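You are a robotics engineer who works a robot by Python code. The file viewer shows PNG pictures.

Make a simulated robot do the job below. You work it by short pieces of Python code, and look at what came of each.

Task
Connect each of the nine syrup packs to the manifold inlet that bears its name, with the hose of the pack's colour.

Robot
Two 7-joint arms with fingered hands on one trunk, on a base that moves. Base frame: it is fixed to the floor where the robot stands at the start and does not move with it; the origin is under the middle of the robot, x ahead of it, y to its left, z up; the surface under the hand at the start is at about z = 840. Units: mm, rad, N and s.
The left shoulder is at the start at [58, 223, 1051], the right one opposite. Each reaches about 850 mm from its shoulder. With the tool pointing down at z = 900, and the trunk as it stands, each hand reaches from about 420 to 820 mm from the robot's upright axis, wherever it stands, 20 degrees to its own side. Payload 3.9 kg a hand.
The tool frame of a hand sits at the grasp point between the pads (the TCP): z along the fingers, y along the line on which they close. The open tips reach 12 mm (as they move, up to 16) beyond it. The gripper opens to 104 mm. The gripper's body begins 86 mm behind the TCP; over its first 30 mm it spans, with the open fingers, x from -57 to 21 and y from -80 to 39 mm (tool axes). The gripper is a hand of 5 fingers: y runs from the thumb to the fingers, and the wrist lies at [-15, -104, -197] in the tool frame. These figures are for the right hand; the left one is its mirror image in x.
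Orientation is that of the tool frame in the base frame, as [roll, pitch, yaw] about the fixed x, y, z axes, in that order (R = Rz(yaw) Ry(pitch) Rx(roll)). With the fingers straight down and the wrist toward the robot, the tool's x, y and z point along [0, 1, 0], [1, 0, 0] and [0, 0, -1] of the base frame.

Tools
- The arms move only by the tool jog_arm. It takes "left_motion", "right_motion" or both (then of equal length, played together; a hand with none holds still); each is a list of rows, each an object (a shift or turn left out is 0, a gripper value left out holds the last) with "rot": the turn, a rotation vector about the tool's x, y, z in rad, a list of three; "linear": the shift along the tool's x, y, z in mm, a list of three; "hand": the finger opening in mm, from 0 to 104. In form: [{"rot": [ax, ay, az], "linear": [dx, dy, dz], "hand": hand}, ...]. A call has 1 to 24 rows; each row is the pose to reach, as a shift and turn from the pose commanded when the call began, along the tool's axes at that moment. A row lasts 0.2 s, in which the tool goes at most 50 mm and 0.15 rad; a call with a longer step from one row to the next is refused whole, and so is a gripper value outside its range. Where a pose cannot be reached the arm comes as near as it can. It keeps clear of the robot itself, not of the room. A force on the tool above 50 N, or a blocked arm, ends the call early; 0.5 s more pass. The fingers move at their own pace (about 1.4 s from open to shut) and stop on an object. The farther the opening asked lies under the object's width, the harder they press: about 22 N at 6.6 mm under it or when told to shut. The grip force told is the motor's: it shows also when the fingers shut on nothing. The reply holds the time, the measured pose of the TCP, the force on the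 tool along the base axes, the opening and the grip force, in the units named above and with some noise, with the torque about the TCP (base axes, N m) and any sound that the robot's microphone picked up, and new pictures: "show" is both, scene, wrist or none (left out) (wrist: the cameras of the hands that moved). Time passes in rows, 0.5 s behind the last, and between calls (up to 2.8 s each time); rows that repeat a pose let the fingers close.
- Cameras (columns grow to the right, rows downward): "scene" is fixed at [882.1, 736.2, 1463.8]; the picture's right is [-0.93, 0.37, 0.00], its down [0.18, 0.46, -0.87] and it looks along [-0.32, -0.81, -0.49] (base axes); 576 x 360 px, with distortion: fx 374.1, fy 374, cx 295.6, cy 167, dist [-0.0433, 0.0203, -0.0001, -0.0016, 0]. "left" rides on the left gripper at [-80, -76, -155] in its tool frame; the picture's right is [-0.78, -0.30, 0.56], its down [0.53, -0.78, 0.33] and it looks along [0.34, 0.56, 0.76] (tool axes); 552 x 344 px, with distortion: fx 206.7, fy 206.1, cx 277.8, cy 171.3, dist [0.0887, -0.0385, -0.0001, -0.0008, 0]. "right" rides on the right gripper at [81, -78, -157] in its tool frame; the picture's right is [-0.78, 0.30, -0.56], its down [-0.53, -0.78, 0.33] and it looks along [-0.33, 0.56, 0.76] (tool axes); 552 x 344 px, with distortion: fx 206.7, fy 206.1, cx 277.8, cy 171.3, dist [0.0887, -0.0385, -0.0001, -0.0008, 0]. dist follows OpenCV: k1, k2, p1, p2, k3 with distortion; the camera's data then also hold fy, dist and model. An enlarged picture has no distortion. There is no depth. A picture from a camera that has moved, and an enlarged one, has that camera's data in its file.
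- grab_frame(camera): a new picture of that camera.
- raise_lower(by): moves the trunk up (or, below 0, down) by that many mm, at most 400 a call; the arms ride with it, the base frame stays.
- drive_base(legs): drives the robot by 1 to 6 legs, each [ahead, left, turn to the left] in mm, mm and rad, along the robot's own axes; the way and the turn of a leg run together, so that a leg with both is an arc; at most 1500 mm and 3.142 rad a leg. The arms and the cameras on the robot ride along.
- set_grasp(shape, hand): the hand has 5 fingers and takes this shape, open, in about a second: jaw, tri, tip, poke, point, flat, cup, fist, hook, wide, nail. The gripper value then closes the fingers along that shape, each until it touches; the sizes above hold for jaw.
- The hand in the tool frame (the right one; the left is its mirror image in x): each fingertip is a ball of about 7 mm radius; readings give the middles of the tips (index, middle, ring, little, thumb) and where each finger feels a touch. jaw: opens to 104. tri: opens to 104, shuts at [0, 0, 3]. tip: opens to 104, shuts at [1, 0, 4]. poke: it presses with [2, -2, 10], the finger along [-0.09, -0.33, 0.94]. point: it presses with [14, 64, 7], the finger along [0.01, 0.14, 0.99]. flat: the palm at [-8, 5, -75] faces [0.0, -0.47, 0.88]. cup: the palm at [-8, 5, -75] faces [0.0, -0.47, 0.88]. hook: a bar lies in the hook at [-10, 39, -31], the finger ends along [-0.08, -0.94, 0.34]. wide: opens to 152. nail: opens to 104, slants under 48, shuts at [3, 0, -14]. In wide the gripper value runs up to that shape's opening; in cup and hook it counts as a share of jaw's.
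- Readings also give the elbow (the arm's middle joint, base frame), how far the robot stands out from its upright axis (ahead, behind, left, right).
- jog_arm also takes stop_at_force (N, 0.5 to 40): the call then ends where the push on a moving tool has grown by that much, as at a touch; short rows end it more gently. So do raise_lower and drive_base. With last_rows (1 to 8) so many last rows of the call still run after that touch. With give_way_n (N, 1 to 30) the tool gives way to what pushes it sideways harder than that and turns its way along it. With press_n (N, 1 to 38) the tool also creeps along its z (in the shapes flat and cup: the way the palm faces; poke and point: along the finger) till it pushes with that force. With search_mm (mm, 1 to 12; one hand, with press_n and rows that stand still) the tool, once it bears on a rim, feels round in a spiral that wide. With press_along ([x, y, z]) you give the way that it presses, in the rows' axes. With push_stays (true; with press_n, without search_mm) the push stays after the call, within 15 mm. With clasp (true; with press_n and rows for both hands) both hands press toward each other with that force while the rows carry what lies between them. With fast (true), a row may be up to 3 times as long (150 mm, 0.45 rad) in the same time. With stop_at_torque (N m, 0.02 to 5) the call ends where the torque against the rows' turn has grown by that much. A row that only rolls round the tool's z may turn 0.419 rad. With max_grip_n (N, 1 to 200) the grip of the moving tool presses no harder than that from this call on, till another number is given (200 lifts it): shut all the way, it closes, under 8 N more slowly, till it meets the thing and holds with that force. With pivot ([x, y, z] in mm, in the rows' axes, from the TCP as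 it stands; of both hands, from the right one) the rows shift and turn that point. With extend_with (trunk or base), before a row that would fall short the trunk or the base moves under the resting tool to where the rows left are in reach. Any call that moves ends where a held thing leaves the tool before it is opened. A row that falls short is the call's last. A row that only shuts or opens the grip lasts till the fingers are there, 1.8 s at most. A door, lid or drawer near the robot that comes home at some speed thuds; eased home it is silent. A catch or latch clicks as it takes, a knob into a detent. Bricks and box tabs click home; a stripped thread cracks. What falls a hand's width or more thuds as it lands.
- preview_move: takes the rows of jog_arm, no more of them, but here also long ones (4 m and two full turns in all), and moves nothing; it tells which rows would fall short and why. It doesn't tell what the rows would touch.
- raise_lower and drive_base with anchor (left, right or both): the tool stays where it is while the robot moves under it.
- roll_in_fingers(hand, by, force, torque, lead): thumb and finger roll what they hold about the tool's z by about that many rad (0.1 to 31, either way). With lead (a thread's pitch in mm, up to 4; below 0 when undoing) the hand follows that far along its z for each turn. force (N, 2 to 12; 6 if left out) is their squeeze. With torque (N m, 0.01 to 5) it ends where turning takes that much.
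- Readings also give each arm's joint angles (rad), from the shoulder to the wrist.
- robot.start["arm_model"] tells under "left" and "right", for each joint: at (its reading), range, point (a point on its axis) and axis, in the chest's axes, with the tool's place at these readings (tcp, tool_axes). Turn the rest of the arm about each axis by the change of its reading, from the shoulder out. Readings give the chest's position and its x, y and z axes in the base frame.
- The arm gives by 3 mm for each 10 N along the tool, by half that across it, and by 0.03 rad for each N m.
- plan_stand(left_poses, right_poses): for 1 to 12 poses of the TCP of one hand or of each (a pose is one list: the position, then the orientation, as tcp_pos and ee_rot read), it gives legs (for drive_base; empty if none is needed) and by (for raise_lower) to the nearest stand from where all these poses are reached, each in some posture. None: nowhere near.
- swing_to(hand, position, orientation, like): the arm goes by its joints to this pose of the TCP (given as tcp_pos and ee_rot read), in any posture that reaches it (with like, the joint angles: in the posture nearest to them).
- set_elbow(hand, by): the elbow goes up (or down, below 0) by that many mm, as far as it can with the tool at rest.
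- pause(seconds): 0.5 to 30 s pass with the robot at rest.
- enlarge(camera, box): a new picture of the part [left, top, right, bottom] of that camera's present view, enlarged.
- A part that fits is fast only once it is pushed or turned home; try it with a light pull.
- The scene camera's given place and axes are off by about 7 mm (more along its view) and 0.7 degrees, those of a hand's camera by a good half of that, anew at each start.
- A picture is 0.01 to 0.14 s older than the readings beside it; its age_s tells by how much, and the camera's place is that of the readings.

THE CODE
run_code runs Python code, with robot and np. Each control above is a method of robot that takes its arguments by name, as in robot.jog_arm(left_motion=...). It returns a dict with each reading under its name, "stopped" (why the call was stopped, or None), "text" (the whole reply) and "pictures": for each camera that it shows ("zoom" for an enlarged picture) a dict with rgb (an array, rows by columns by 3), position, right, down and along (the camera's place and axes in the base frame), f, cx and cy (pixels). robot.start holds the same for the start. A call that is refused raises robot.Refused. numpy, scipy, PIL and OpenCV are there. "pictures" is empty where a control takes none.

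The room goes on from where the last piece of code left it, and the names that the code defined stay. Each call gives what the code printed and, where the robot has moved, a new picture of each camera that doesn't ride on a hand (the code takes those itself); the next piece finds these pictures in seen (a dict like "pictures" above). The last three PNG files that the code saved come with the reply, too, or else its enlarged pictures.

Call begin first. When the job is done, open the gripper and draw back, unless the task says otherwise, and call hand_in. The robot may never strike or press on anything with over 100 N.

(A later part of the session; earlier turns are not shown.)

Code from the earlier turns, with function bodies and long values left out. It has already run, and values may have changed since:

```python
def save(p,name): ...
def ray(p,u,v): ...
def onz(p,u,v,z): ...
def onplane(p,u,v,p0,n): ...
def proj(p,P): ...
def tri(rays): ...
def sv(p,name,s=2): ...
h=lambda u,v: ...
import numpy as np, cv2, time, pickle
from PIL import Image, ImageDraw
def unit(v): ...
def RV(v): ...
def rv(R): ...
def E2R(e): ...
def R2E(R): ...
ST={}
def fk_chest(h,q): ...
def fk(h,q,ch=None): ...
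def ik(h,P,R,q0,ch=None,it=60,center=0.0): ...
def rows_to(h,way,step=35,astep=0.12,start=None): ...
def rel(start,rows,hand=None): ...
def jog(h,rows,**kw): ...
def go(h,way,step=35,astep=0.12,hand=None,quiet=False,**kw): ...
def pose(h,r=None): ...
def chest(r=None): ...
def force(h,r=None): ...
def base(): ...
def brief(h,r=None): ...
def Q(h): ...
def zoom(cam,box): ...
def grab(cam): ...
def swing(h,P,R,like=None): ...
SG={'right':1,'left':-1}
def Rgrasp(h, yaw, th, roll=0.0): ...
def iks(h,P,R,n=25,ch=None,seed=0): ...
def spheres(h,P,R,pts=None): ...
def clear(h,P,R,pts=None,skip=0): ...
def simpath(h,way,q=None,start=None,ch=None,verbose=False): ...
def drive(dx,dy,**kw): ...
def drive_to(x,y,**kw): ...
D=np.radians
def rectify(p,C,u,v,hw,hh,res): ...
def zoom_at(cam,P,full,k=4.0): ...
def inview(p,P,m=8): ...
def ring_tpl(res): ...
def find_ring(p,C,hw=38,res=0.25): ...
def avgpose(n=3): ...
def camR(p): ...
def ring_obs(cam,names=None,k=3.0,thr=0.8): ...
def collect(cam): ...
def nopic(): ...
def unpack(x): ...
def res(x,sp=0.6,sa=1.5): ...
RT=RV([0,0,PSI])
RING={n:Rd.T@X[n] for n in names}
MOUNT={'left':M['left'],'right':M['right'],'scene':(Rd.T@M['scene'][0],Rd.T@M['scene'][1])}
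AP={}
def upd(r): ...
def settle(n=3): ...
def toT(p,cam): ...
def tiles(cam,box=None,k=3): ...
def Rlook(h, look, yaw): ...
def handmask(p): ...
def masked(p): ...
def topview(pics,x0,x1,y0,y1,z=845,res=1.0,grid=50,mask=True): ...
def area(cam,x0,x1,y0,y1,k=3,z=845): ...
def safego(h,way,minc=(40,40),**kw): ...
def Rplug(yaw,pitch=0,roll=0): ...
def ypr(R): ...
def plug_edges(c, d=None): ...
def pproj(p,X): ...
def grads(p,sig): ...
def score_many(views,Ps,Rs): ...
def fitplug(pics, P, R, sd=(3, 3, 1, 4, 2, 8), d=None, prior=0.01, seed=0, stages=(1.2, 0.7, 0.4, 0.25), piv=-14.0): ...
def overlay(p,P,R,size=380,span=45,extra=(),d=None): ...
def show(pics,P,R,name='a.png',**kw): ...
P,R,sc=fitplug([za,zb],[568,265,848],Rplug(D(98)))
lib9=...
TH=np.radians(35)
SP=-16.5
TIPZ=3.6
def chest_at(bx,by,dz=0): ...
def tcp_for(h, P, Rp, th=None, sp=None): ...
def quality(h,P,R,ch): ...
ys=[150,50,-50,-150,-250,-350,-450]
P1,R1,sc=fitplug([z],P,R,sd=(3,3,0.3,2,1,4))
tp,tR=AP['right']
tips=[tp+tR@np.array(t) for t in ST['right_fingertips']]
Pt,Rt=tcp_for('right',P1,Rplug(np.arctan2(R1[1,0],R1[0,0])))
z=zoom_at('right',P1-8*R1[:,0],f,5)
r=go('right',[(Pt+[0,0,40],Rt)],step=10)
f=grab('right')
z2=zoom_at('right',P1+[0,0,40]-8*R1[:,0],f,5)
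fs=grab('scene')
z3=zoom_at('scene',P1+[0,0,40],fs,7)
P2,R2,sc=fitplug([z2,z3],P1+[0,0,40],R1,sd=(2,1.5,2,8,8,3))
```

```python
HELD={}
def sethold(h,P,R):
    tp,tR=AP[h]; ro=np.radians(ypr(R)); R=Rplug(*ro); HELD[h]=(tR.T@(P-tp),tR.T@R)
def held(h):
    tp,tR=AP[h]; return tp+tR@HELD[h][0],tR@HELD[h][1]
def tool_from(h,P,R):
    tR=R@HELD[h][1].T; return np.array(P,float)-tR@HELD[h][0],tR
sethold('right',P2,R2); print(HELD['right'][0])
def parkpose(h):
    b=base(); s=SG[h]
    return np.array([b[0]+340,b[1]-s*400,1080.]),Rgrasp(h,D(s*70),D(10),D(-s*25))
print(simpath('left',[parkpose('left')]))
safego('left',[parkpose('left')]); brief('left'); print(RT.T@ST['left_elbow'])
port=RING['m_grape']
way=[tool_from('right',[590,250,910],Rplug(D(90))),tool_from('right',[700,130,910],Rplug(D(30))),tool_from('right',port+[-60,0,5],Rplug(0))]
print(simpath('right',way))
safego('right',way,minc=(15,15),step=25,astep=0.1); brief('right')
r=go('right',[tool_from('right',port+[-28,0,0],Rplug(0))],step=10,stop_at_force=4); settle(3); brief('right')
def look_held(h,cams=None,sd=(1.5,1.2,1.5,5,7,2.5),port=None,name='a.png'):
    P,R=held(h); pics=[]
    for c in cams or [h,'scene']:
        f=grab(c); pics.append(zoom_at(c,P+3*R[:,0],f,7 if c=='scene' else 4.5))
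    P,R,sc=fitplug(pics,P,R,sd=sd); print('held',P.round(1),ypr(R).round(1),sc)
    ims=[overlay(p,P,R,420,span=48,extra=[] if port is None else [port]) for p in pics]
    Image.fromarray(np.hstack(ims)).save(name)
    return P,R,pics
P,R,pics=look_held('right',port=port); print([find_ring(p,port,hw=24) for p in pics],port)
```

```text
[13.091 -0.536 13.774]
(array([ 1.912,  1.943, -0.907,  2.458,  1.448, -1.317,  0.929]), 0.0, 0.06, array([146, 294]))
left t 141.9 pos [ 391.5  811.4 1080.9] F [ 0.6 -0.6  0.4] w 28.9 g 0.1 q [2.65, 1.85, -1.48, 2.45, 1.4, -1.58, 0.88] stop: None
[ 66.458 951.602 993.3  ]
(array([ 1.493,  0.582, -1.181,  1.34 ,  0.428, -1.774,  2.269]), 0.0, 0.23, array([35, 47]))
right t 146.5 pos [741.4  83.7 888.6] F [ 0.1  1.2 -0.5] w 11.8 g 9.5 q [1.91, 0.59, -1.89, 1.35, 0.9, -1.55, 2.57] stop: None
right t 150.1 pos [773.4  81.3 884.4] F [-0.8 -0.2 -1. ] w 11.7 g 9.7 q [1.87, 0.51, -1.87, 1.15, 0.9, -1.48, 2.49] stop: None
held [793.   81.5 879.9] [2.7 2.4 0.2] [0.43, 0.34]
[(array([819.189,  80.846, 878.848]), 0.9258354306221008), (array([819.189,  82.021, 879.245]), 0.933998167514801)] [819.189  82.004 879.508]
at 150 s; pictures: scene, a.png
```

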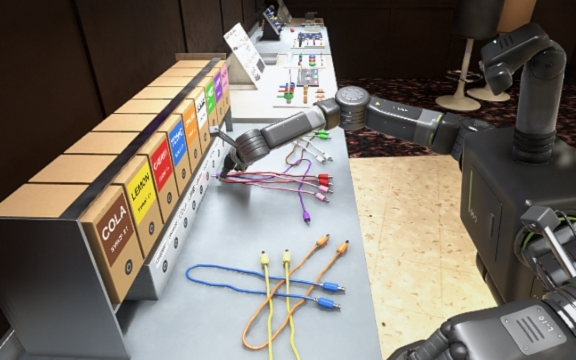

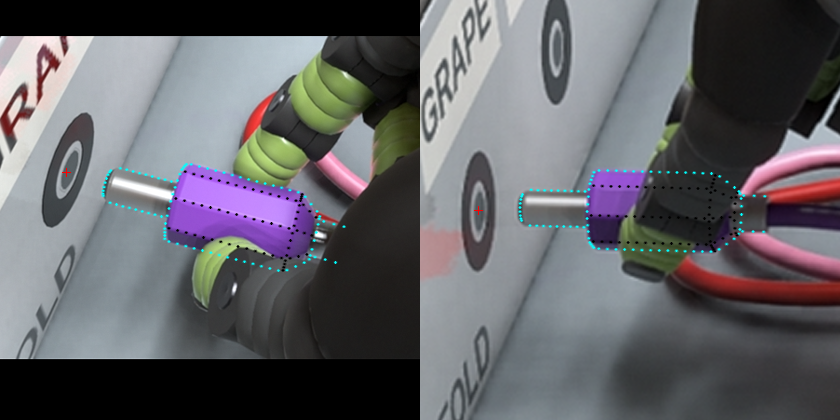

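```python
lib10=r'''
def relmove(h,steps,hand=None,**kw):
    # steps: list of (shift, rotvec) in the table frame, from the commanded pose
    R0=AP[h][1]; rows=[]
    for d,w in steps:
        row={'linear':(R0.T@np.array(d,float)).tolist(),'rot':(R0.T@np.array(w,float)).tolist()}
        if hand is not None: row['hand']=float(hand)
        rows.append(row)
    return jog(h,rows,**kw)
def shift(h,d,step=5,w=(0,0,0),**kw):
    d=np.array(d,float); w=np.array(w,float); n=max(1,int(np.ceil(np.linalg.norm(d)/step)),int(np.ceil(np.linalg.norm(w)/0.08)))
    n=min(n,24)
    return relmove(h,[(d*(i+1)/n,w*(i+1)/n) for i in range(n)],**kw)
def look_port(h,port,cams=None,sd=(1.5,1.2,1.5,5,6,2.5),name='a.png'):
    P,R=held(h); pics=[]; off=np.zeros(3); info=[]
    for c in cams or [h,'scene']:
        f=grab(c); p=zoom_at(c,(P+port)/2-[4,0,0] if np.linalg.norm(P-port)<45 else P,f,7 if c=='scene' else 4.2)
        X,s=find_ring(p,port,hw=22); info.append((None if X is None else (X-port)[1:].round(1).tolist(),round(s,2)))
        if s>0.7 and np.linalg.norm(X-port)<4:
            p['position']=p['position']+(port-X)
            if c==h: off=port-X
        pics.append(p)
    P,R,sc=fitplug(pics,P+off,R,sd=sd)
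    AP[h]=(AP[h][0]+off,AP[h][1]); sethold(h,P,R)
    tip=P+16*R[:,0]
    print(' tip-port',(tip-port).round(1),'ypr',ypr(R).round(1),sc,info,'g',ST[h+'_grasp_force'])
    Image.fromarray(np.hstack([overlay(p,P,R,400,span=48,extra=[port]) for p in pics])).save(name)
    return P,R,sc
def correct(h,port,gap,ang=True):
    P,R=held(h); a=R[:,0]; w=np.cross(a,[1,0,0])*(1 if ang else 0); dR=RV(w); tp=AP[h][0]
    tip=P+16*a; new=np.array(port)-[gap,0,0]+dR@(tp-tip)
    return shift(h,new-tp,4,w,stop_at_force=6)
'''
open('lib10.py','w').write(lib10); exec(lib10)
P,R,sc=look_port('right',port); correct('right',port,6); settle(1); P,R,sc=look_port('right',port)
correct('right',port,4,ang=False); settle(1); P,R,sc=look_port('right',port)
brief('right'); x0=pose('right')[0]
r=shift('right',[14,0,0],1.0,stop_at_force=4); brief('right'); print(pose('right')[0]-x0)
settle(1); brief('right'); P,R,sc=look_port('right',port,name='b.png')
```

```text
tip-port [-10.5   1.6   2.1] ypr [2.5 2.3 0.3] [0.43, 0.34] [([-1.2, -0.6], 0.93), ([-0.1, -0.3], 0.94)] g 9.7
 tip-port [-6.3 -1.   2.4] ypr [-1.8  3.4  1.7] [0.43, 0.34] [([-1.2, -2.5], 0.88), ([-0.0, -0.3], 0.94)] g 9.6
 tip-port [-3.8 -1.  -0.7] ypr [-2.5  4.6  1.1] [0.39, 0.32] [([-0.3, 0.0], 0.85), ([0.2, -0.1], 0.89)] g 10.0
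right t 154.4 pos [780.1  83.1 881.9] F [-0.7 -0.6 -0.3] w 11.8 g 10.0 q [1.85, 0.45, -1.86, 1.03, 0.94, -1.5, 2.44] stop: None
right t 158.5 pos [790.4  82.6 880.5] F [-1.7 -1.9  0.5] w 11.3 g 21.4 q [1.84, 0.41, -1.85, 0.96, 0.94, -1.48, 2.41] stop: stopped in row 13 (right hand): the force on the tool changed by as much as was asked; the commanded pose now lies on the row's line, as far along as the tool got
[10.274 -0.488 -1.4  ]
right t 159.0 pos [789.9  82.8 880.9] F [-1.8 -0.7 -0.5] w 11.3 g 9.8 q [1.84, 0.41, -1.85, 0.96, 0.94, -1.48, 2.41] stop: None
 tip-port [ 5.2 -0.9 -1.2] ypr [-2.3  3.6 -0.4] [0.34, 0.27] [([-0.1, -0.1], 0.64), ([0.2, -0.3], 0.73)] g 9.8
at 159 s; pictures: scene, a.png, b.png
```

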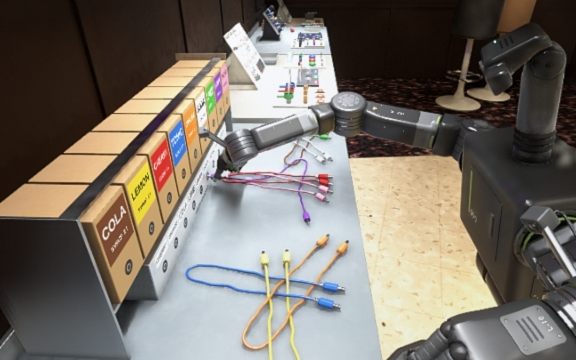

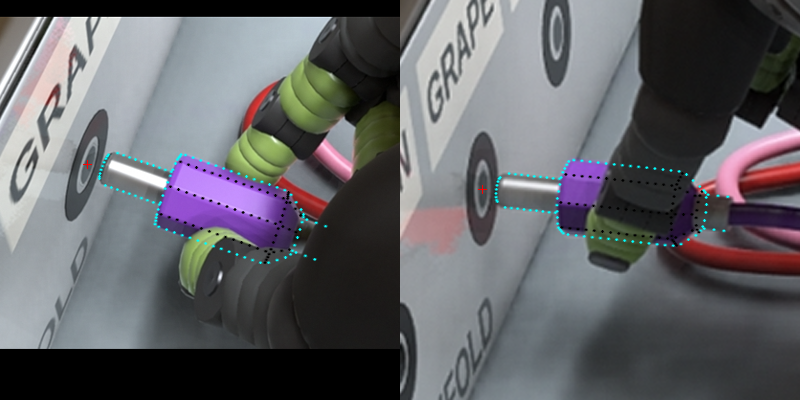

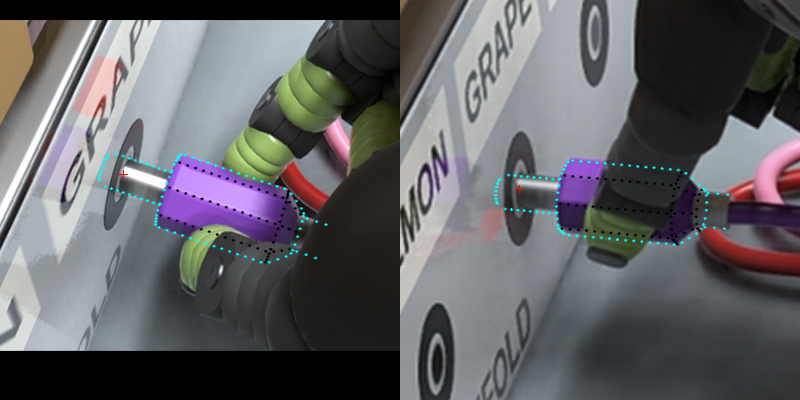

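```python
def snd(r):
    return [l for l in r['text'].split('\n') if 'sound' in l.lower() or 'click' in l.lower() or 'thud' in l.lower() or 'heard' in l.lower()]
r=shift('right',[0,0.6,0.8]); 
for i in range(8):
    r=shift('right',[2.5,0,0],1.25,stop_at_force=12); brief('right'); print(snd(r),ST['right_torque'])
    if force('right')[0]<-16 or snd(r): break
settle(1); brief('right'); P,R,sc=look_port('right',port,name='b.png')
```

```text
right t 160.6 pos [791.6  82.5 882.3] F [-4.1 -1.5 -1. ] w 13.3 g 21.8 q [1.84, 0.4, -1.84, 0.93, 0.94, -1.48, 2.4] stop: None
[] [0.0, 0.0, -0.05]
right t 161.4 pos [793.8  84.4 883.2] F [-3.7 -0.4 -0.8] w 11.4 g 21.6 q [1.84, 0.39, -1.84, 0.92, 0.94, -1.48, 2.39] stop: None
[] [0.03, 0.05, 0.02]
right t 162.0 pos [796.   82.7 882.9] F [-5.8 -0.  -0.5] w 11.3 g 22.0 q [1.83, 0.39, -1.84, 0.9, 0.94, -1.47, 2.38] stop: None
[] [0.02, 0.02, 0.03]
right t 162.6 pos [795.3  83.5 883.9] F [-8.7  0.5  0.4] w 11.3 g 22.2 q [1.83, 0.38, -1.84, 0.88, 0.94, -1.47, 2.37] stop: None
[] [0.04, 0.01, -0.02]
right t 163.4 pos [798.5  83.1 883.1] F [-11.6  -0.5   0.3] w 11.0 g 21.9 q [1.83, 0.37, -1.83, 0.86, 0.94, -1.46, 2.36] stop: None
[] [0.0, 0.03, -0.02]
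right t 164.1 pos [802.4  83.1 883.2] F [-10.2  -1.8  -0.1] w 11.4 g 21.9 q [1.82, 0.36, -1.83, 0.84, 0.94, -1.45, 2.35] stop: None
['heard: snap'] [0.01, 0.0, 0.0]
right t 164.6 pos [802.4  83.1 883.2] F [-10.2  -0.    0.6] w 11.4 g 21.7 q [1.82, 0.36, -1.83, 0.84, 0.94, -1.45, 2.35] stop: None
 tip-port [17.7  0.8  0.4] ypr [ 0.6  2.1 -0.9] [0.3, 0.25] [([2.8, 5.3], 0.52), ([0.4, 0.0], 0.43)] g 21.7
at 165 s; pictures: scene, b.png
```

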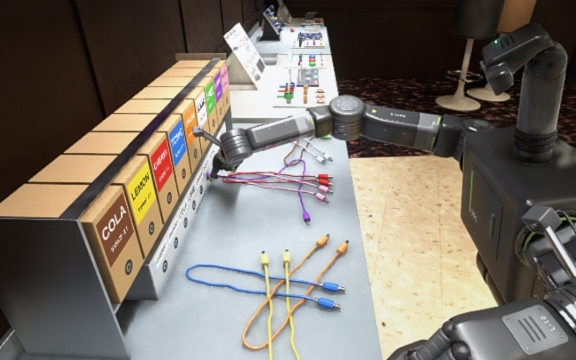

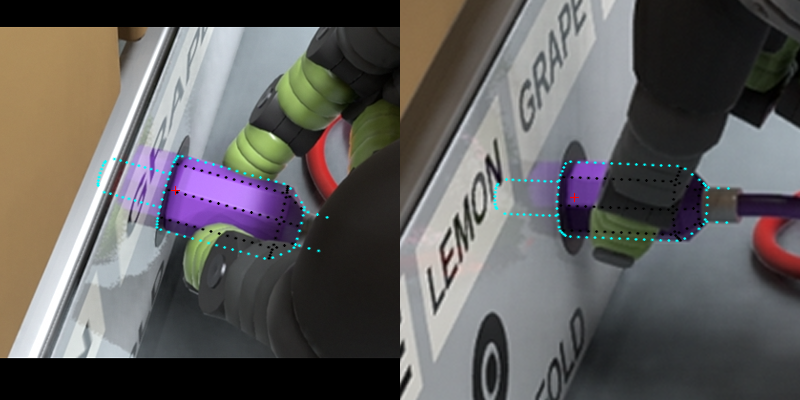

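```python
x0=pose('right')[0]
for i in range(5):
    r=shift('right',[-1.3,0,0],1.3); r=upd(robot.pause(seconds=0.5)); print(pose('right')[0]-x0,force('right'),ST['right_grasp_force'],snd(r))
    if force('right')[0]>3.5: break
r=shift('right',[1.2,0,0],1.3); print(force('right'))
r=jog('right',[{'hand':30}]); r=upd(robot.pause(seconds=0.5)); brief('right')
r=shift('right',[-30,0,45],10,stop_at_force=6); brief('right')
settle(1)
f=grab('right'); z=zoom_at('right',port-[15,0,0],f,4); fs=grab('scene'); z2=zoom_at('scene',port-[15,0,0],fs,7)
P,R,sc=fitplug([z,z2],port,Rplug(0),sd=(2,1,1,10,2,2)); print(P-port,ypr(R),sc); show([z,z2],P,R,size=400)
```

```text
[-0.274 -0.121  0.   ] [-7.128 -0.199 -0.5  ] 21.7 []
[-1.544 -0.464  0.9  ] [-4.877 -1.828 -0.3  ] 21.4 []
[-2.133 -0.615  0.7  ] [-3.505 -1.221  0.6  ] 22.4 []
[-3.593  0.708 -0.3  ] [-1.699 -1.844  1.2  ] 21.4 []
[-3.999  0.638 -0.6  ] [ 2.474 -1.64   2.8  ] 22.3 []
[ 1.083 -1.708  0.6  ]
right t 171.7 pos [799.6  82.8 882.7] F [0.5 0.  0.3] w 29.2 g 0.2 q [1.83, 0.38, -1.83, 0.87, 0.93, -1.46, 2.37] stop: None
right t 174.4 pos [769.4  83.  927.3] F [0.4 0.6 0.2] w 29.2 g 0.0 q [1.92, 0.48, -1.82, 1.09, 0.95, -1.58, 2.4] stop: None
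[ 0.921 -0.642 -0.738] [-1.12   0.963 -2.581] [0.37, 0.36]
at 175 s; pictures: scene, a.png
```

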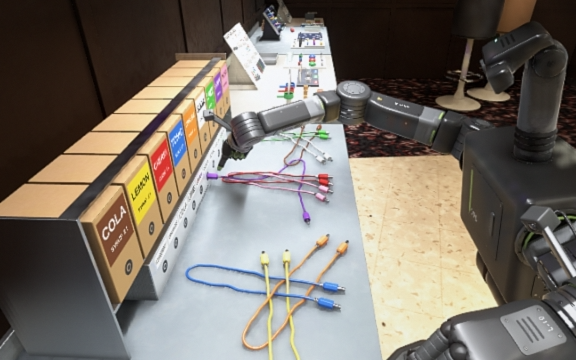

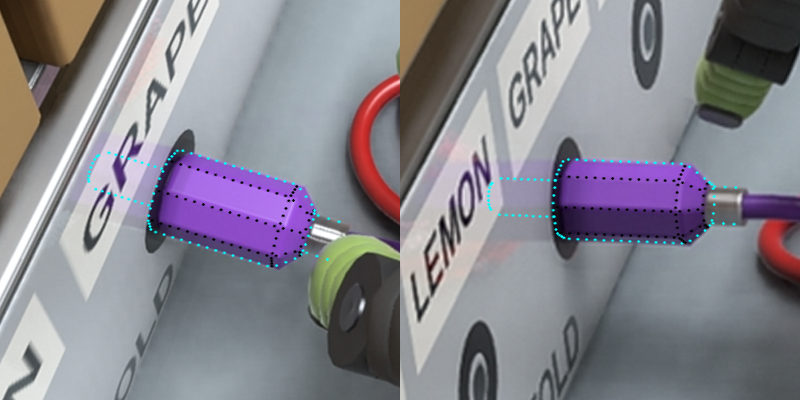

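```python
lib11=r'''
DONE={}
def survey(name='s.png',x0=370,x1=830,y0=-430,y1=640,res=0.8,k=4,extra=[]):
    v=area('scene',max(x0,385),min(x1,815),y0,y1,k); im=topview(v+extra,x0,x1,y0,y1,res=res); sv(im,name,1); return v
def park(h):
    tg=parkpose(h); p=pose(h)[0]; way=[tg]
    if p[2]<1000 or p[0]>700: way=[(np.array([min(p[0],660),p[1],max(p[2],1010)]),pose(h)[1]),tg]
    return safego(h,way,minc=(5,5),step=45,astep=0.14)
def locate(h,xy,yaw,z=848.2,sd=(5,5,0.6,4,2,12),hov=70,scene=True,th=None,name='a.png',way=[]):
    # xy: centre of the body
    Rp=Rplug(D(yaw)); P=np.r_[xy,z]+14*Rp[:,0]; pics=[]
    if scene: pics.append(zoom_at('scene',P-8*Rp[:,0],grab('scene'),7))
    Pt,Rt=tcp_for(h,P,Rp,th)
    safego(h,way+[(Pt+[0,0,hov+60]-35*Rp[:,0],Rt),(Pt+[0,0,hov]-35*Rp[:,0],Rt)],minc=(15,15),step=45,astep=0.14); settle(3)
    pics.insert(0,zoom_at(h,P-8*Rp[:,0],grab(h),4.5))
    P,R,sc=fitplug(pics,P,Rp,sd=sd); print('plug',P.round(1),ypr(R).round(1),sc); show(pics,P,R,name,size=400,span=60)
    return P,R,sc,pics
def pick(h,P,R,open_=30,th=None,sp=None,lift=30,roll=0):
    y,p,_=np.radians(ypr(R)); Rp=Rplug(y,p,roll); Pt,Rt=tcp_for(h,P,Rp,th,sp); Pt[2]+=0.4
    r=go(h,[(Pt+[0,0,35],Rt)],hand=open_); 
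    if r['bad']: return False
    settle(2); tp,tR=AP[h]
    r=shift(h,Pt-tp,6,rv(Rt@tR.T),stop_at_force=4); d=pose(h)[0]-Pt; print(' down',d.round(1),force(h).round(1),r['stopped'] and 'stopped')
    if d[2]>3.5: return False
    jog(h,[{'hand':0}]); settle(2); print(' grip',ST[h+'_gripper_width'],ST[h+'_grasp_force'],ST.get(h+'_touch'))
    sethold(h,P,R)
    if not 8<ST[h+'_gripper_width']<17: return False
    if lift: r=shift(h,[0,0,lift],8); print(' lifted',force(h).round(1),ST[h+'_gripper_width'],ST[h+'_grasp_force'])
    return True
def carry(h,pts,lim=5,step=20,minc=(8,8),**kw):
    way=[tool_from(h,p[:3],Rplug(D(p[3]),D(p[4]) if len(p)>4 else 0,ypr(held(h)[1])[2]*0+HROLL.get(h,0))) for p in pts]
    q,w,m,cl=simpath(h,way)
    if cl[0]<minc[0] or cl[1]<minc[1] or w>8: raise RuntimeError(f'unsafe {w} {cl} {q}')
    r=go(h,way,step=step,astep=0.1,stop_at_force=lim,**kw); brief(h,r); return not r['bad']
HROLL={}
def align(h,port,n=4,cams=None):
    settle(2); P,R,sc=look_port(h,port,cams,sd=(2,1.5,2,6,10,3))
    if min(sc)<0.2: print('poor fit'); return False
    correct(h,port,7)
    for i in range(n):
        settle(1); P,R,sc=look_port(h,port,cams); e=P+16*R[:,0]-port; y,p,_=ypr(R)
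        if min(sc)<0.2: print('poor fit'); return False
        big=max(abs(y),abs(p))>3.5
        if np.hypot(e[1],e[2])<0.8 and not big: return True
        correct(h,port,6,ang=big)
    return np.hypot(e[1],e[2])<1.5
def insert(h,port):
    P,R=held(h); gap=port[0]-(P+16*R[:,0])[0]; x0=AP[h][0].copy()
    r=shift(h,[gap+7,0,0],1.3,stop_at_force=5); dep=pose(h)[0][0]-x0[0]-gap
    print(' entered',round(dep,1),force(h).round(1),snd(r))
    if dep<2.2: return False
    for i in range(9):
        r=shift(h,[3 if i<3 else 2,0,0],1.0,stop_at_force=14); dep=pose(h)[0][0]-x0[0]-gap; F=force(h)
        if snd(r) or F[0]<-20: break
    print(' pushed',round(dep,1),F.round(1),snd(r))
    return any('snap' in s for s in snd(r))
def release(h,port,key=None,back=(-30,0,45)):
    x0=pose(h)[0]; F=force(h)
    shift(h,[-(max(0,-F[0])*0.45+0.5),0,0],1.5)
    for i in range(5):
        r=upd(robot.pause(seconds=0.5)); F=RT.T@np.array(r[h+'_mean force'])
        if F[0]>3: break
        shift(h,[-1.2,0,0],1.3)
    print(' pull test',F.round(1),(pose(h)[0]-x0).round(1))
    shift(h,[1.5,0,0],1.5); jog(h,[{'hand':30}]); upd(robot.pause(seconds=0.5))
    r=shift(h,back,10,stop_at_force=6); 
    if r['stopped']: print(r['stopped'])
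    settle(1); pics=[zoom_at(h,port-[15,0,0],grab(h),4),zoom_at('scene',port-[15,0,0],grab('scene'),7)]
    P,R,sc=fitplug(pics,port,Rplug(0),sd=(2,1,1,14,2,2)); print(' seated',(P-port).round(1),ypr(R).round(1),sc); show(pics,P,R,'b.png',size=300)
    if key: DONE[key]=True
'''
open('lib11.py','w').write(lib11); exec(lib11); DONE['m_grape']=True
park('right'); brief('right'); v=survey()
```

```text
right t 178.7 pos [ 391.    10.5 1080.6] F [ 0.7  0.2 -0.5] w 29.2 g 0.0 q [2.6, 1.83, -1.46, 2.46, 1.39, -1.55, 0.9] stop: None
at 179 s; pictures: scene, s.png
```

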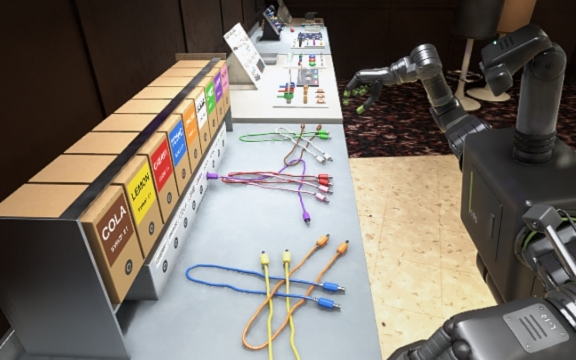

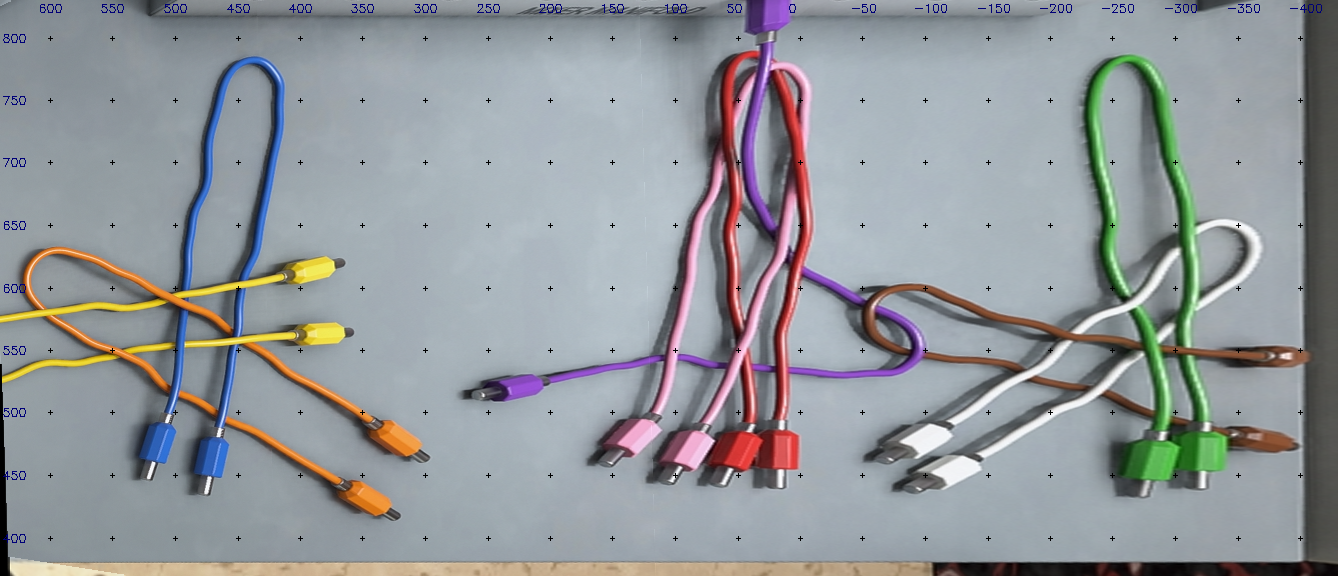

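```python
r=drive_to(30,165); print(base(),r['stopped'])
P,R,sc,pics=locate('right',[476,-88],122)
```

```text
[ 27.19  159.618   0.002] None
plug [470.4 -74.2 848.2] [121.5  -1.    4.6] [0.44, 0.44]
at 186 s; pictures: scene, a.png
```

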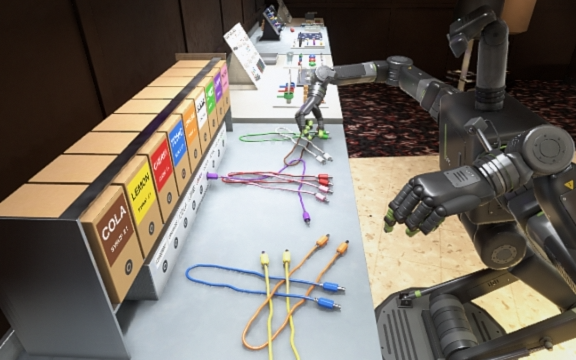

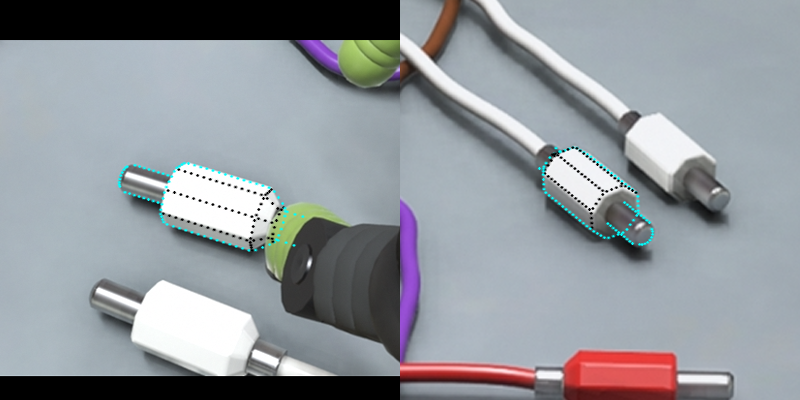

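```python
port=RING['m_soda']
if pick('right',P,R,open_=26):
    if carry('right',[(520,-60,910,100),(650,-90,915,40),(750,-140,890,0),(789,port[1],port[2],0)]):
        print(align('right',port))
```

```text
down [-0.7  1.6 -0.1] [-0.   1.1  2.6] None
 grip 11.4 9.7 [[1.4, 6.5, 4.3], None, None, None, [0.2, -11.3, 4.1]]
 lifted [-0.6 -0.1 -0.5] 11.7 10.1
right t 208.0 pos [ 773.  -142.   883.9] F [-0.9 -0.6 -0.9] w 11.7 g 9.7 q [1.9, 0.42, -1.97, 1.09, 0.91, -1.44, 2.55] stop: None
 tip-port [-13.7   2.2   1.6] ypr [1.1 5.7 1.7] [0.36, 0.32] [([1.1, 3.5], 0.97), ([-0.4, -0.3], 0.94)] g 10.1
 tip-port [-7.3  0.1  1.1] ypr [0.6 2.6 0.9] [0.33, 0.31] [([0.3, 1.5], 0.93), ([-0.4, -0.3], 0.94)] g 9.4
 tip-port [-7.8 -0.6 -0.2] ypr [ 0.9  1.8 -1.9] [0.34, 0.26] [([-2.3, -3.6], 0.88), ([-0.4, -0.3], 0.93)] g 9.7
True
at 213 s; pictures: scene, a.png
```

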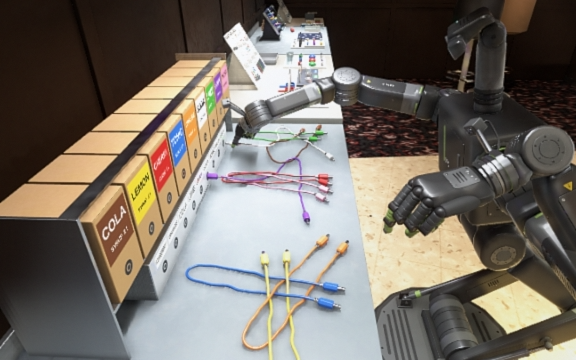

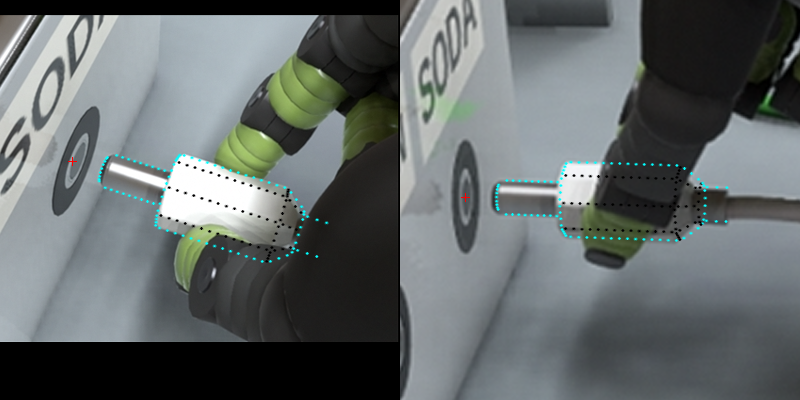

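```python
lib12=r'''
def look_port(h,port,cams=None,sd=(1.5,1.2,1.5,5,6,2.5),name='a.png'):
    P,R=held(h); pics=[]; off=np.zeros(3); info=[]
    for c in cams or [h,'scene']:
        f=grab(c); p=zoom_at(c,(P+port)/2-[4,0,0] if np.linalg.norm(P-port)<45 else P,f,7 if c=='scene' else 4.2)
        X,s=find_ring(p,port,hw=25); o=None
        if s>0.7:
            d=unit(port-p['position']); o=(port-X)-((port-X)@d)*d
            if np.linalg.norm(o)<4:
                p['position']=p['position']+o
                if c==h: off=o
        info.append((None if o is None else round(float(np.linalg.norm(o)),1),round(s,2)))
        pics.append(p)
    P,R,sc=fitplug(pics,P+off,R,sd=sd)
    AP[h]=(AP[h][0]+off,AP[h][1]); sethold(h,P,R)
    tip=P+16*R[:,0]; tR=AP[h][1]
    print(' tip-port',(tip-port).round(1),'ypr',ypr(R).round(1),sc,info,'tilt',round(np.degrees(np.arcsin(tR[0,2])),1))
    Image.fromarray(np.hstack([overlay(p,P,R,340,span=48,extra=[port]) for p in pics])).save(name)
    return P,R,sc
'''
open('lib12.py','w').write(lib12); exec(lib12)
if align('right',port):
    if insert('right',port): release('right',port,'m_soda'); park('right'); v=survey()
```

```text
tip-port [-6.8 -0.1  0.1] ypr [ 1.8  3.1 -2.2] [0.35, 0.32] [(1.1, 0.88), (0.1, 0.93)] tilt 29.4
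 tip-port [-6.6  0.4  0.6] ypr [ 0.3  0.7 -2.4] [0.35, 0.33] [(0.8, 0.91), (0.1, 0.94)] tilt 26.2
 entered 4.5 [ 0.6  1.9 -0.4] []
 pushed 17.3 [-9.2  0.4 -0.9] ['heard: snap']
 pull test [ 4.7  1.4 -0.3] [-2.4  0.3  0. ]
 seated [0.8 0.1 0.6] [ 0.5  1.7 -2.2] [0.39, 0.3]
at 238 s; pictures: scene, a.png, b.png, s.png
```

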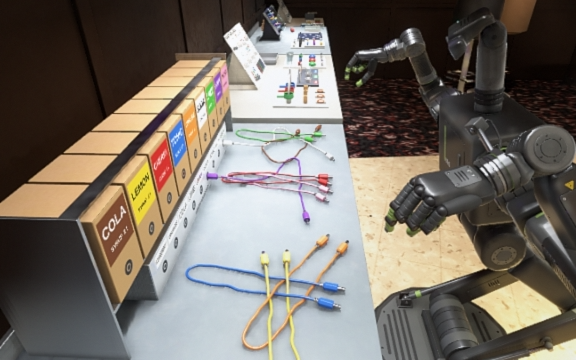

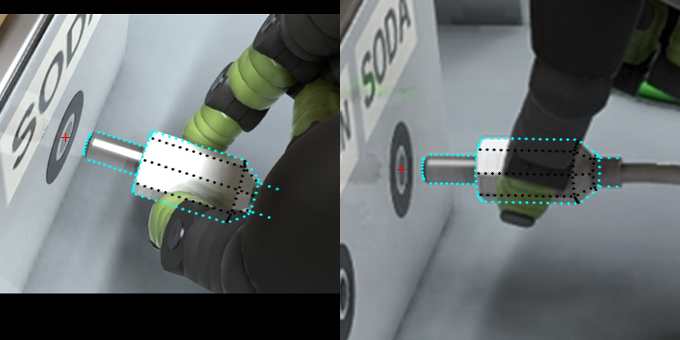

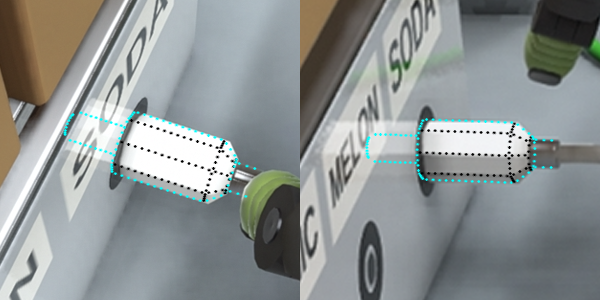

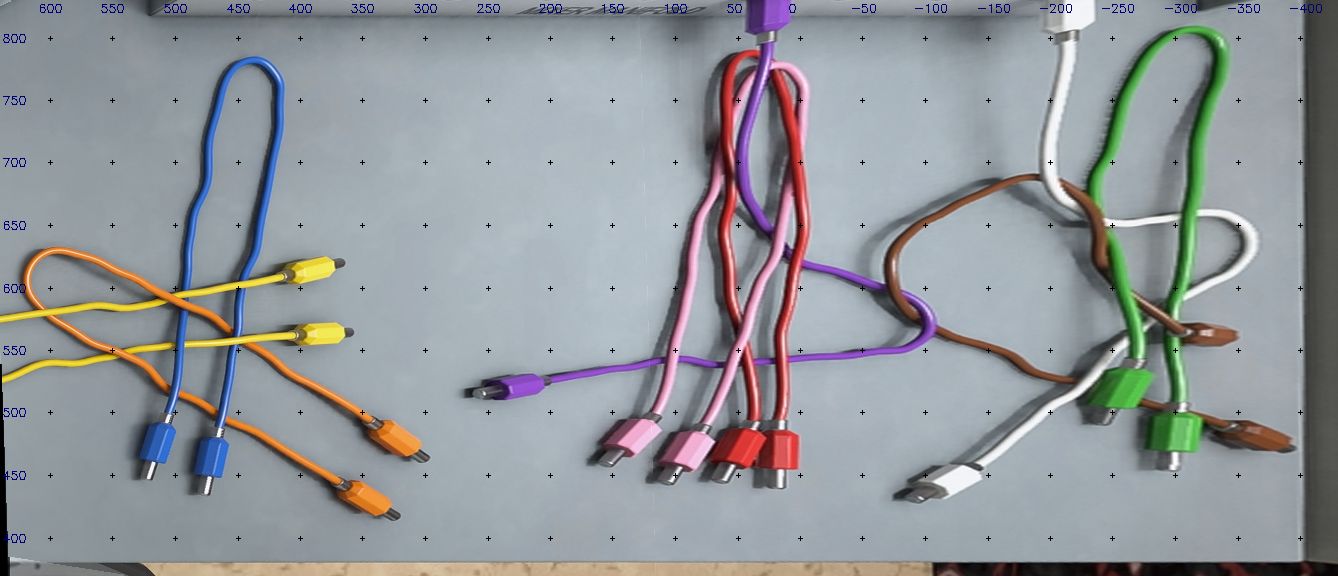

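```python
TH=D(38)
def overview(h,xy,half=170,height=330,yaw=None,res=0.45,name='a.png',k=3,z=845,move=True):
    s=SG[h]; R=Rgrasp(h,D(s*(75 if yaw is None else yaw)),D(5),D(-s*12)); t,Rm=MOUNT[h]
    d=R@Rm@unit([-s*0.5,0.05,1]); cam=np.r_[xy,845]-d*height/abs(d[2]); P=cam-R@t
    if move: safego(h,[(P,R)],minc=(30,20),step=45,astep=0.14)
    settle(2); v=area(h,xy[0]-half,min(815,xy[0]+half),xy[1]-half,xy[1]+half,k)
    sv(topview(v,xy[0]-half,xy[0]+half,xy[1]-half,xy[1]+half,res=res,z=z),name,1); return v
vC=overview('right',[620,-190],200,400,res=0.5)
```

```text
at 240 s; pictures: scene, a.png
```

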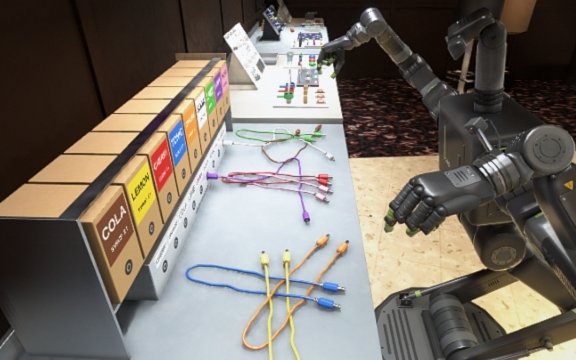

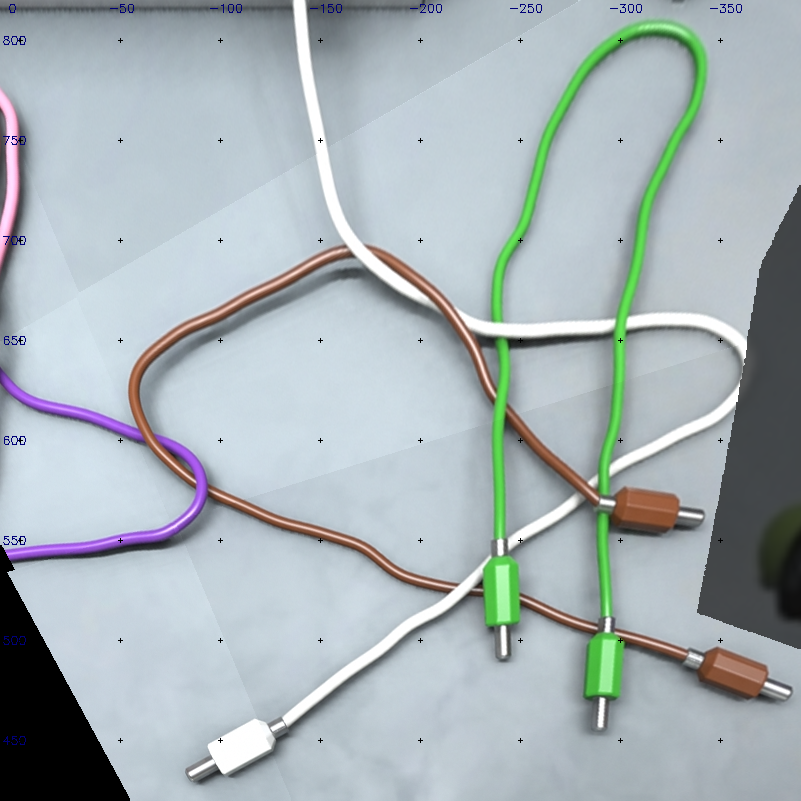

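```python
def hose_down(h,xy,yaw,z=848.,th=15,open_=22,name='a.png'):
    R=Rgrasp(h,D(yaw),D(th)); P=np.r_[xy,z]-TIPZ*R[:,2]
    safego(h,[(P+[0,0,110],R),(P+[0,0,30],R)],minc=(10,10),step=45,astep=0.14,hand=open_); settle(2)
    r=shift(h,P-AP[h][0],6,stop_at_force=3); print('down',(pose(h)[0]-P).round(1),force(h).round(1)); settle(1); return handpic(h,name)
def handpic(h,name='a.png',k=3.5):
    tp=AP[h][0]; a=zoom_at(h,tp,grab(h),k); b=zoom_at('scene',tp,grab('scene'),6)
    sv(np.hstack([a['rgb'][:344],b['rgb'][:344]]),name,1); return a,b
_=hose_down('right',[664,-100],117)
```

```text
down [ 2.4 -2.4  1.4] [-0.7 -0.4  0.8]
at 246 s; pictures: scene, a.png
```

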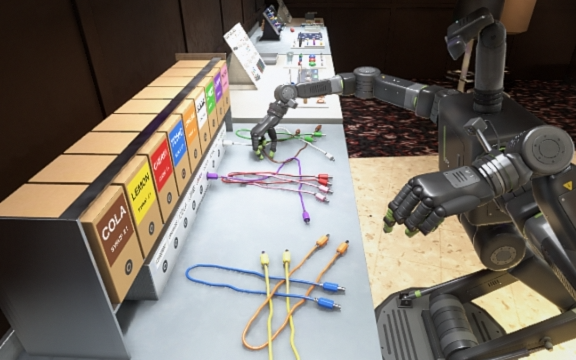

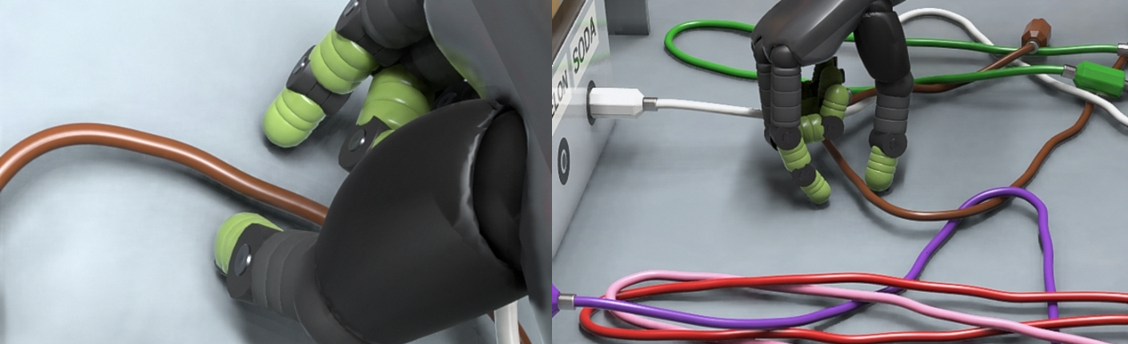

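```python
r=jog('right',[{'hand':0}]); settle(1); brief('right'); print(ST.get('right_touch'))
r=shift('right',[0,0,25],6,stop_at_force=5); brief('right'); _=handpic('right')
p,Rr=pose('right')
r=go('right',[([610,0,960],Rgrasp('right',D(100),D(15)))],step=15,stop_at_force=4); brief('right')
sv(zoom('scene',[200,90,360,200]),'b.png',1.8)
```

```text
right t 248.1 pos [ 664.2 -103.4  854.3] F [-0.2 -2.4  2.8] w 0.0 g 22.2 q [1.78, 0.88, -1.66, 1.26, 1.95, -0.9, -0.13] stop: None
[None, None, None, None, [-6.6, -10.9, 11.6]]
right t 249.8 pos [ 664.5 -102.1  877.3] F [ 0.3 -0.6  0.2] w 0.0 g 9.8 q [1.82, 0.88, -1.66, 1.25, 1.96, -0.94, -0.12] stop: None
right t 256.0 pos [610.7   0.4 960.4] F [ 1.2 -0.9 -0.7] w 0.0 g 22.1 q [2.1, 0.86, -1.76, 1.71, 1.56, -0.97, 0.83] stop: None
at 256 s; pictures: scene, a.png, b.png
```

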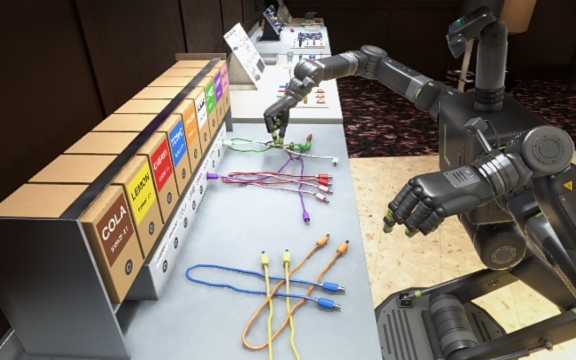

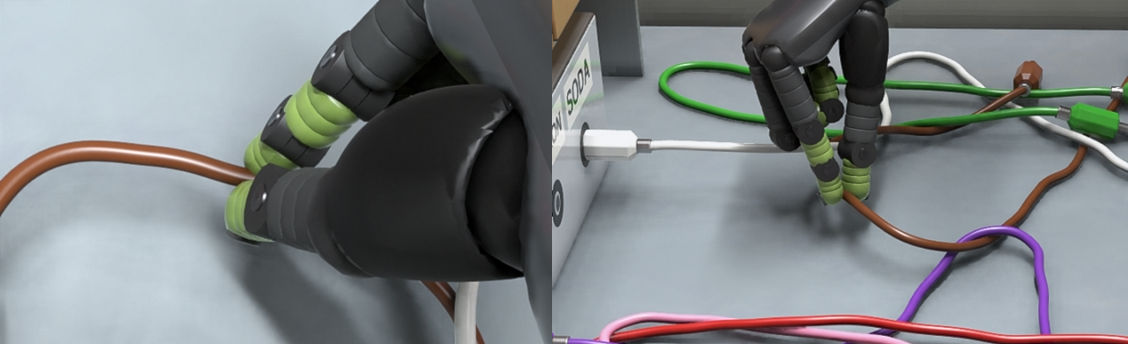

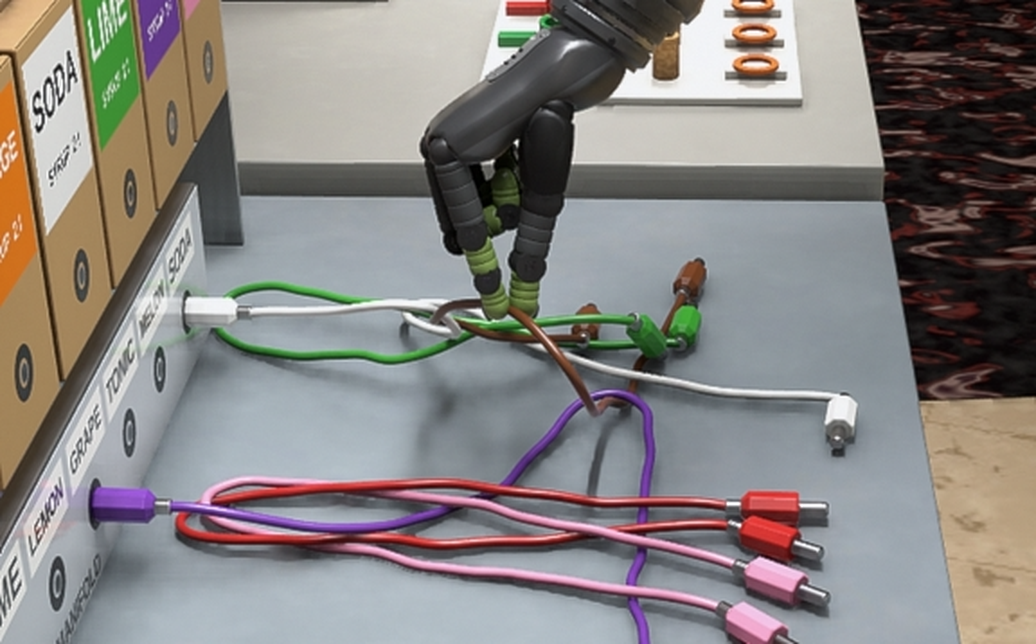

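```python
sv(zoom('scene',[235,115,335,177]),'a.png',1.8); sv(grab('right'),'b.png',1.5)
```

```text
at 256 s; pictures: a.png, b.png
```

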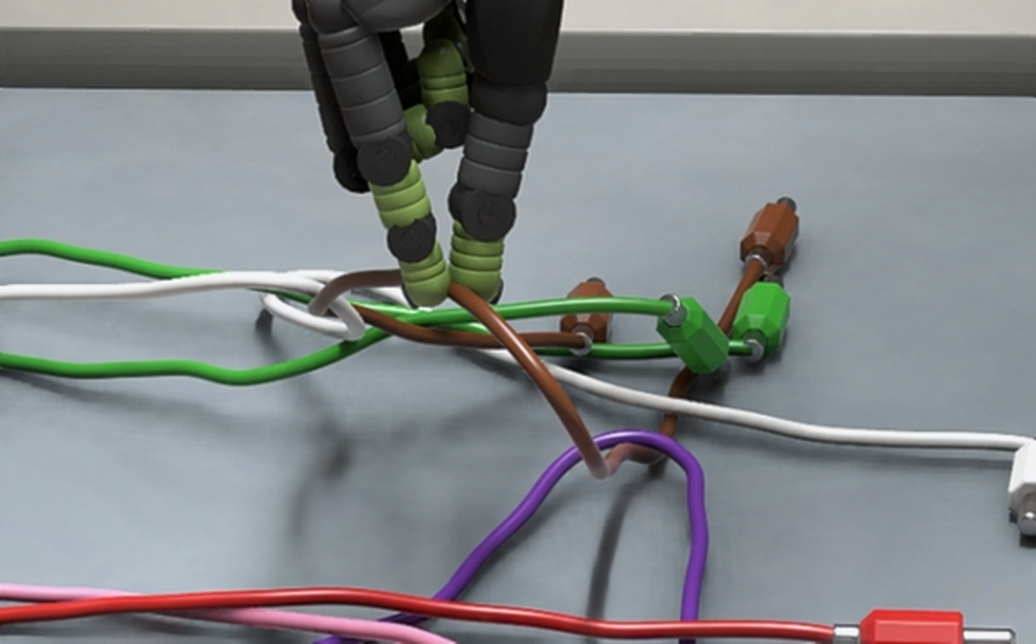

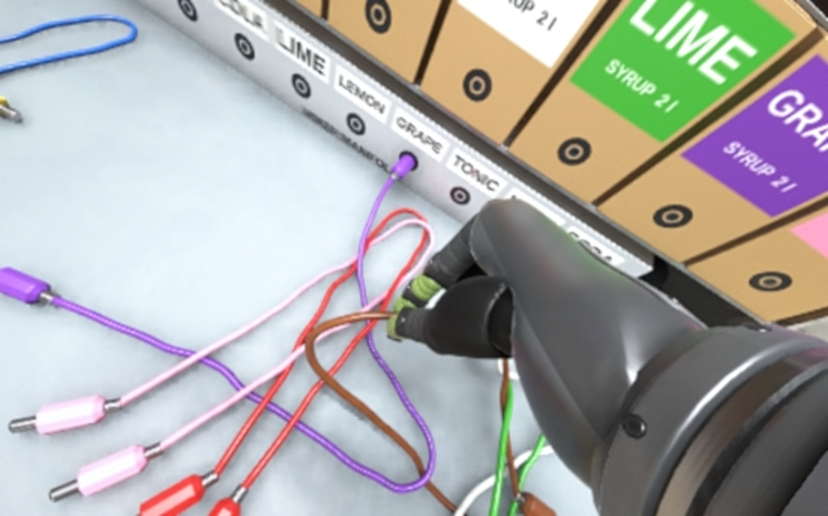

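```python
r=go('right',[([590,60,1040],Rgrasp('right',D(100),D(15)))],step=15,stop_at_force=4); brief('right')
a=zoom('scene',[215,90,355,190])
r=go('right',[([580,130,1100],Rgrasp('right',D(100),D(15)))],step=15,stop_at_force=4); brief('right')
b=zoom('scene',[215,90,355,190]); sv(a,'a.png',1.5); sv(b,'b.png',1.5)
```

```text
right t 260.8 pos [ 589.7   59.5 1040.1] F [-0.3 -1.1 -0.4] w 0.0 g 22.6 q [2.26, 0.71, -1.72, 1.69, 1.65, -1.11, 0.95] stop: None
right t 265.9 pos [ 580.7  129.6 1100. ] F [ 0.2 -0.2  0.1] w 0.0 g 21.8 q [2.34, 0.51, -1.67, 1.56, 1.71, -1.19, 1.03] stop: None
at 266 s; pictures: scene, a.png, b.png
```

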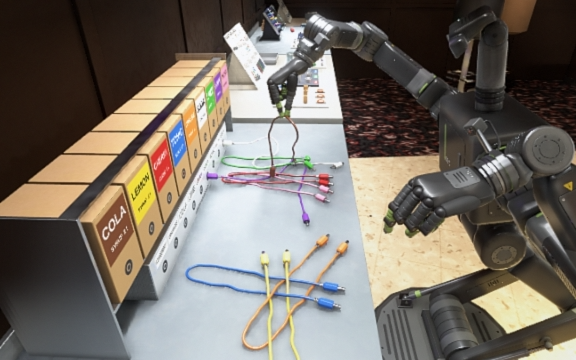

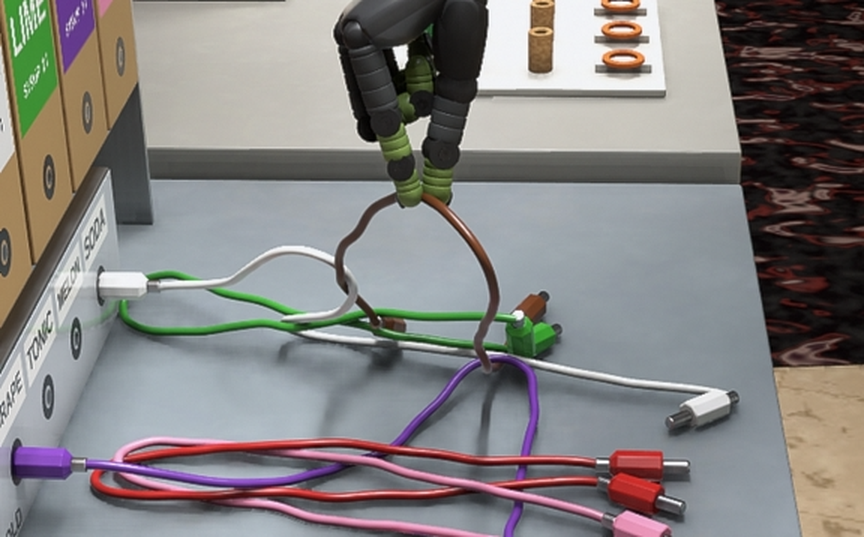

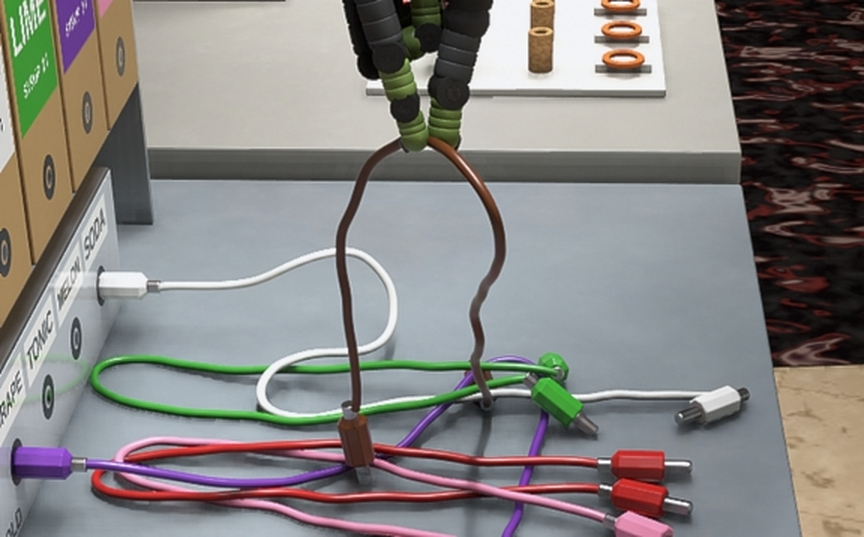

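```python
r=go('right',[([570,120,1210],Rgrasp('right',D(100),D(15)))],step=15,stop_at_force=4); brief('right')
a=zoom('scene',[215,90,355,190]); sv(a,'a.png',1.5)
```

```text
right t 271.6 pos [ 570.8  119.8 1209.3] F [-0.4  0.2 -1. ] w 0.0 g 9.8 q [2.47, 0.42, -1.57, 1.26, 1.86, -1.41, 0.85] stop: None
at 272 s; pictures: scene, a.png
```

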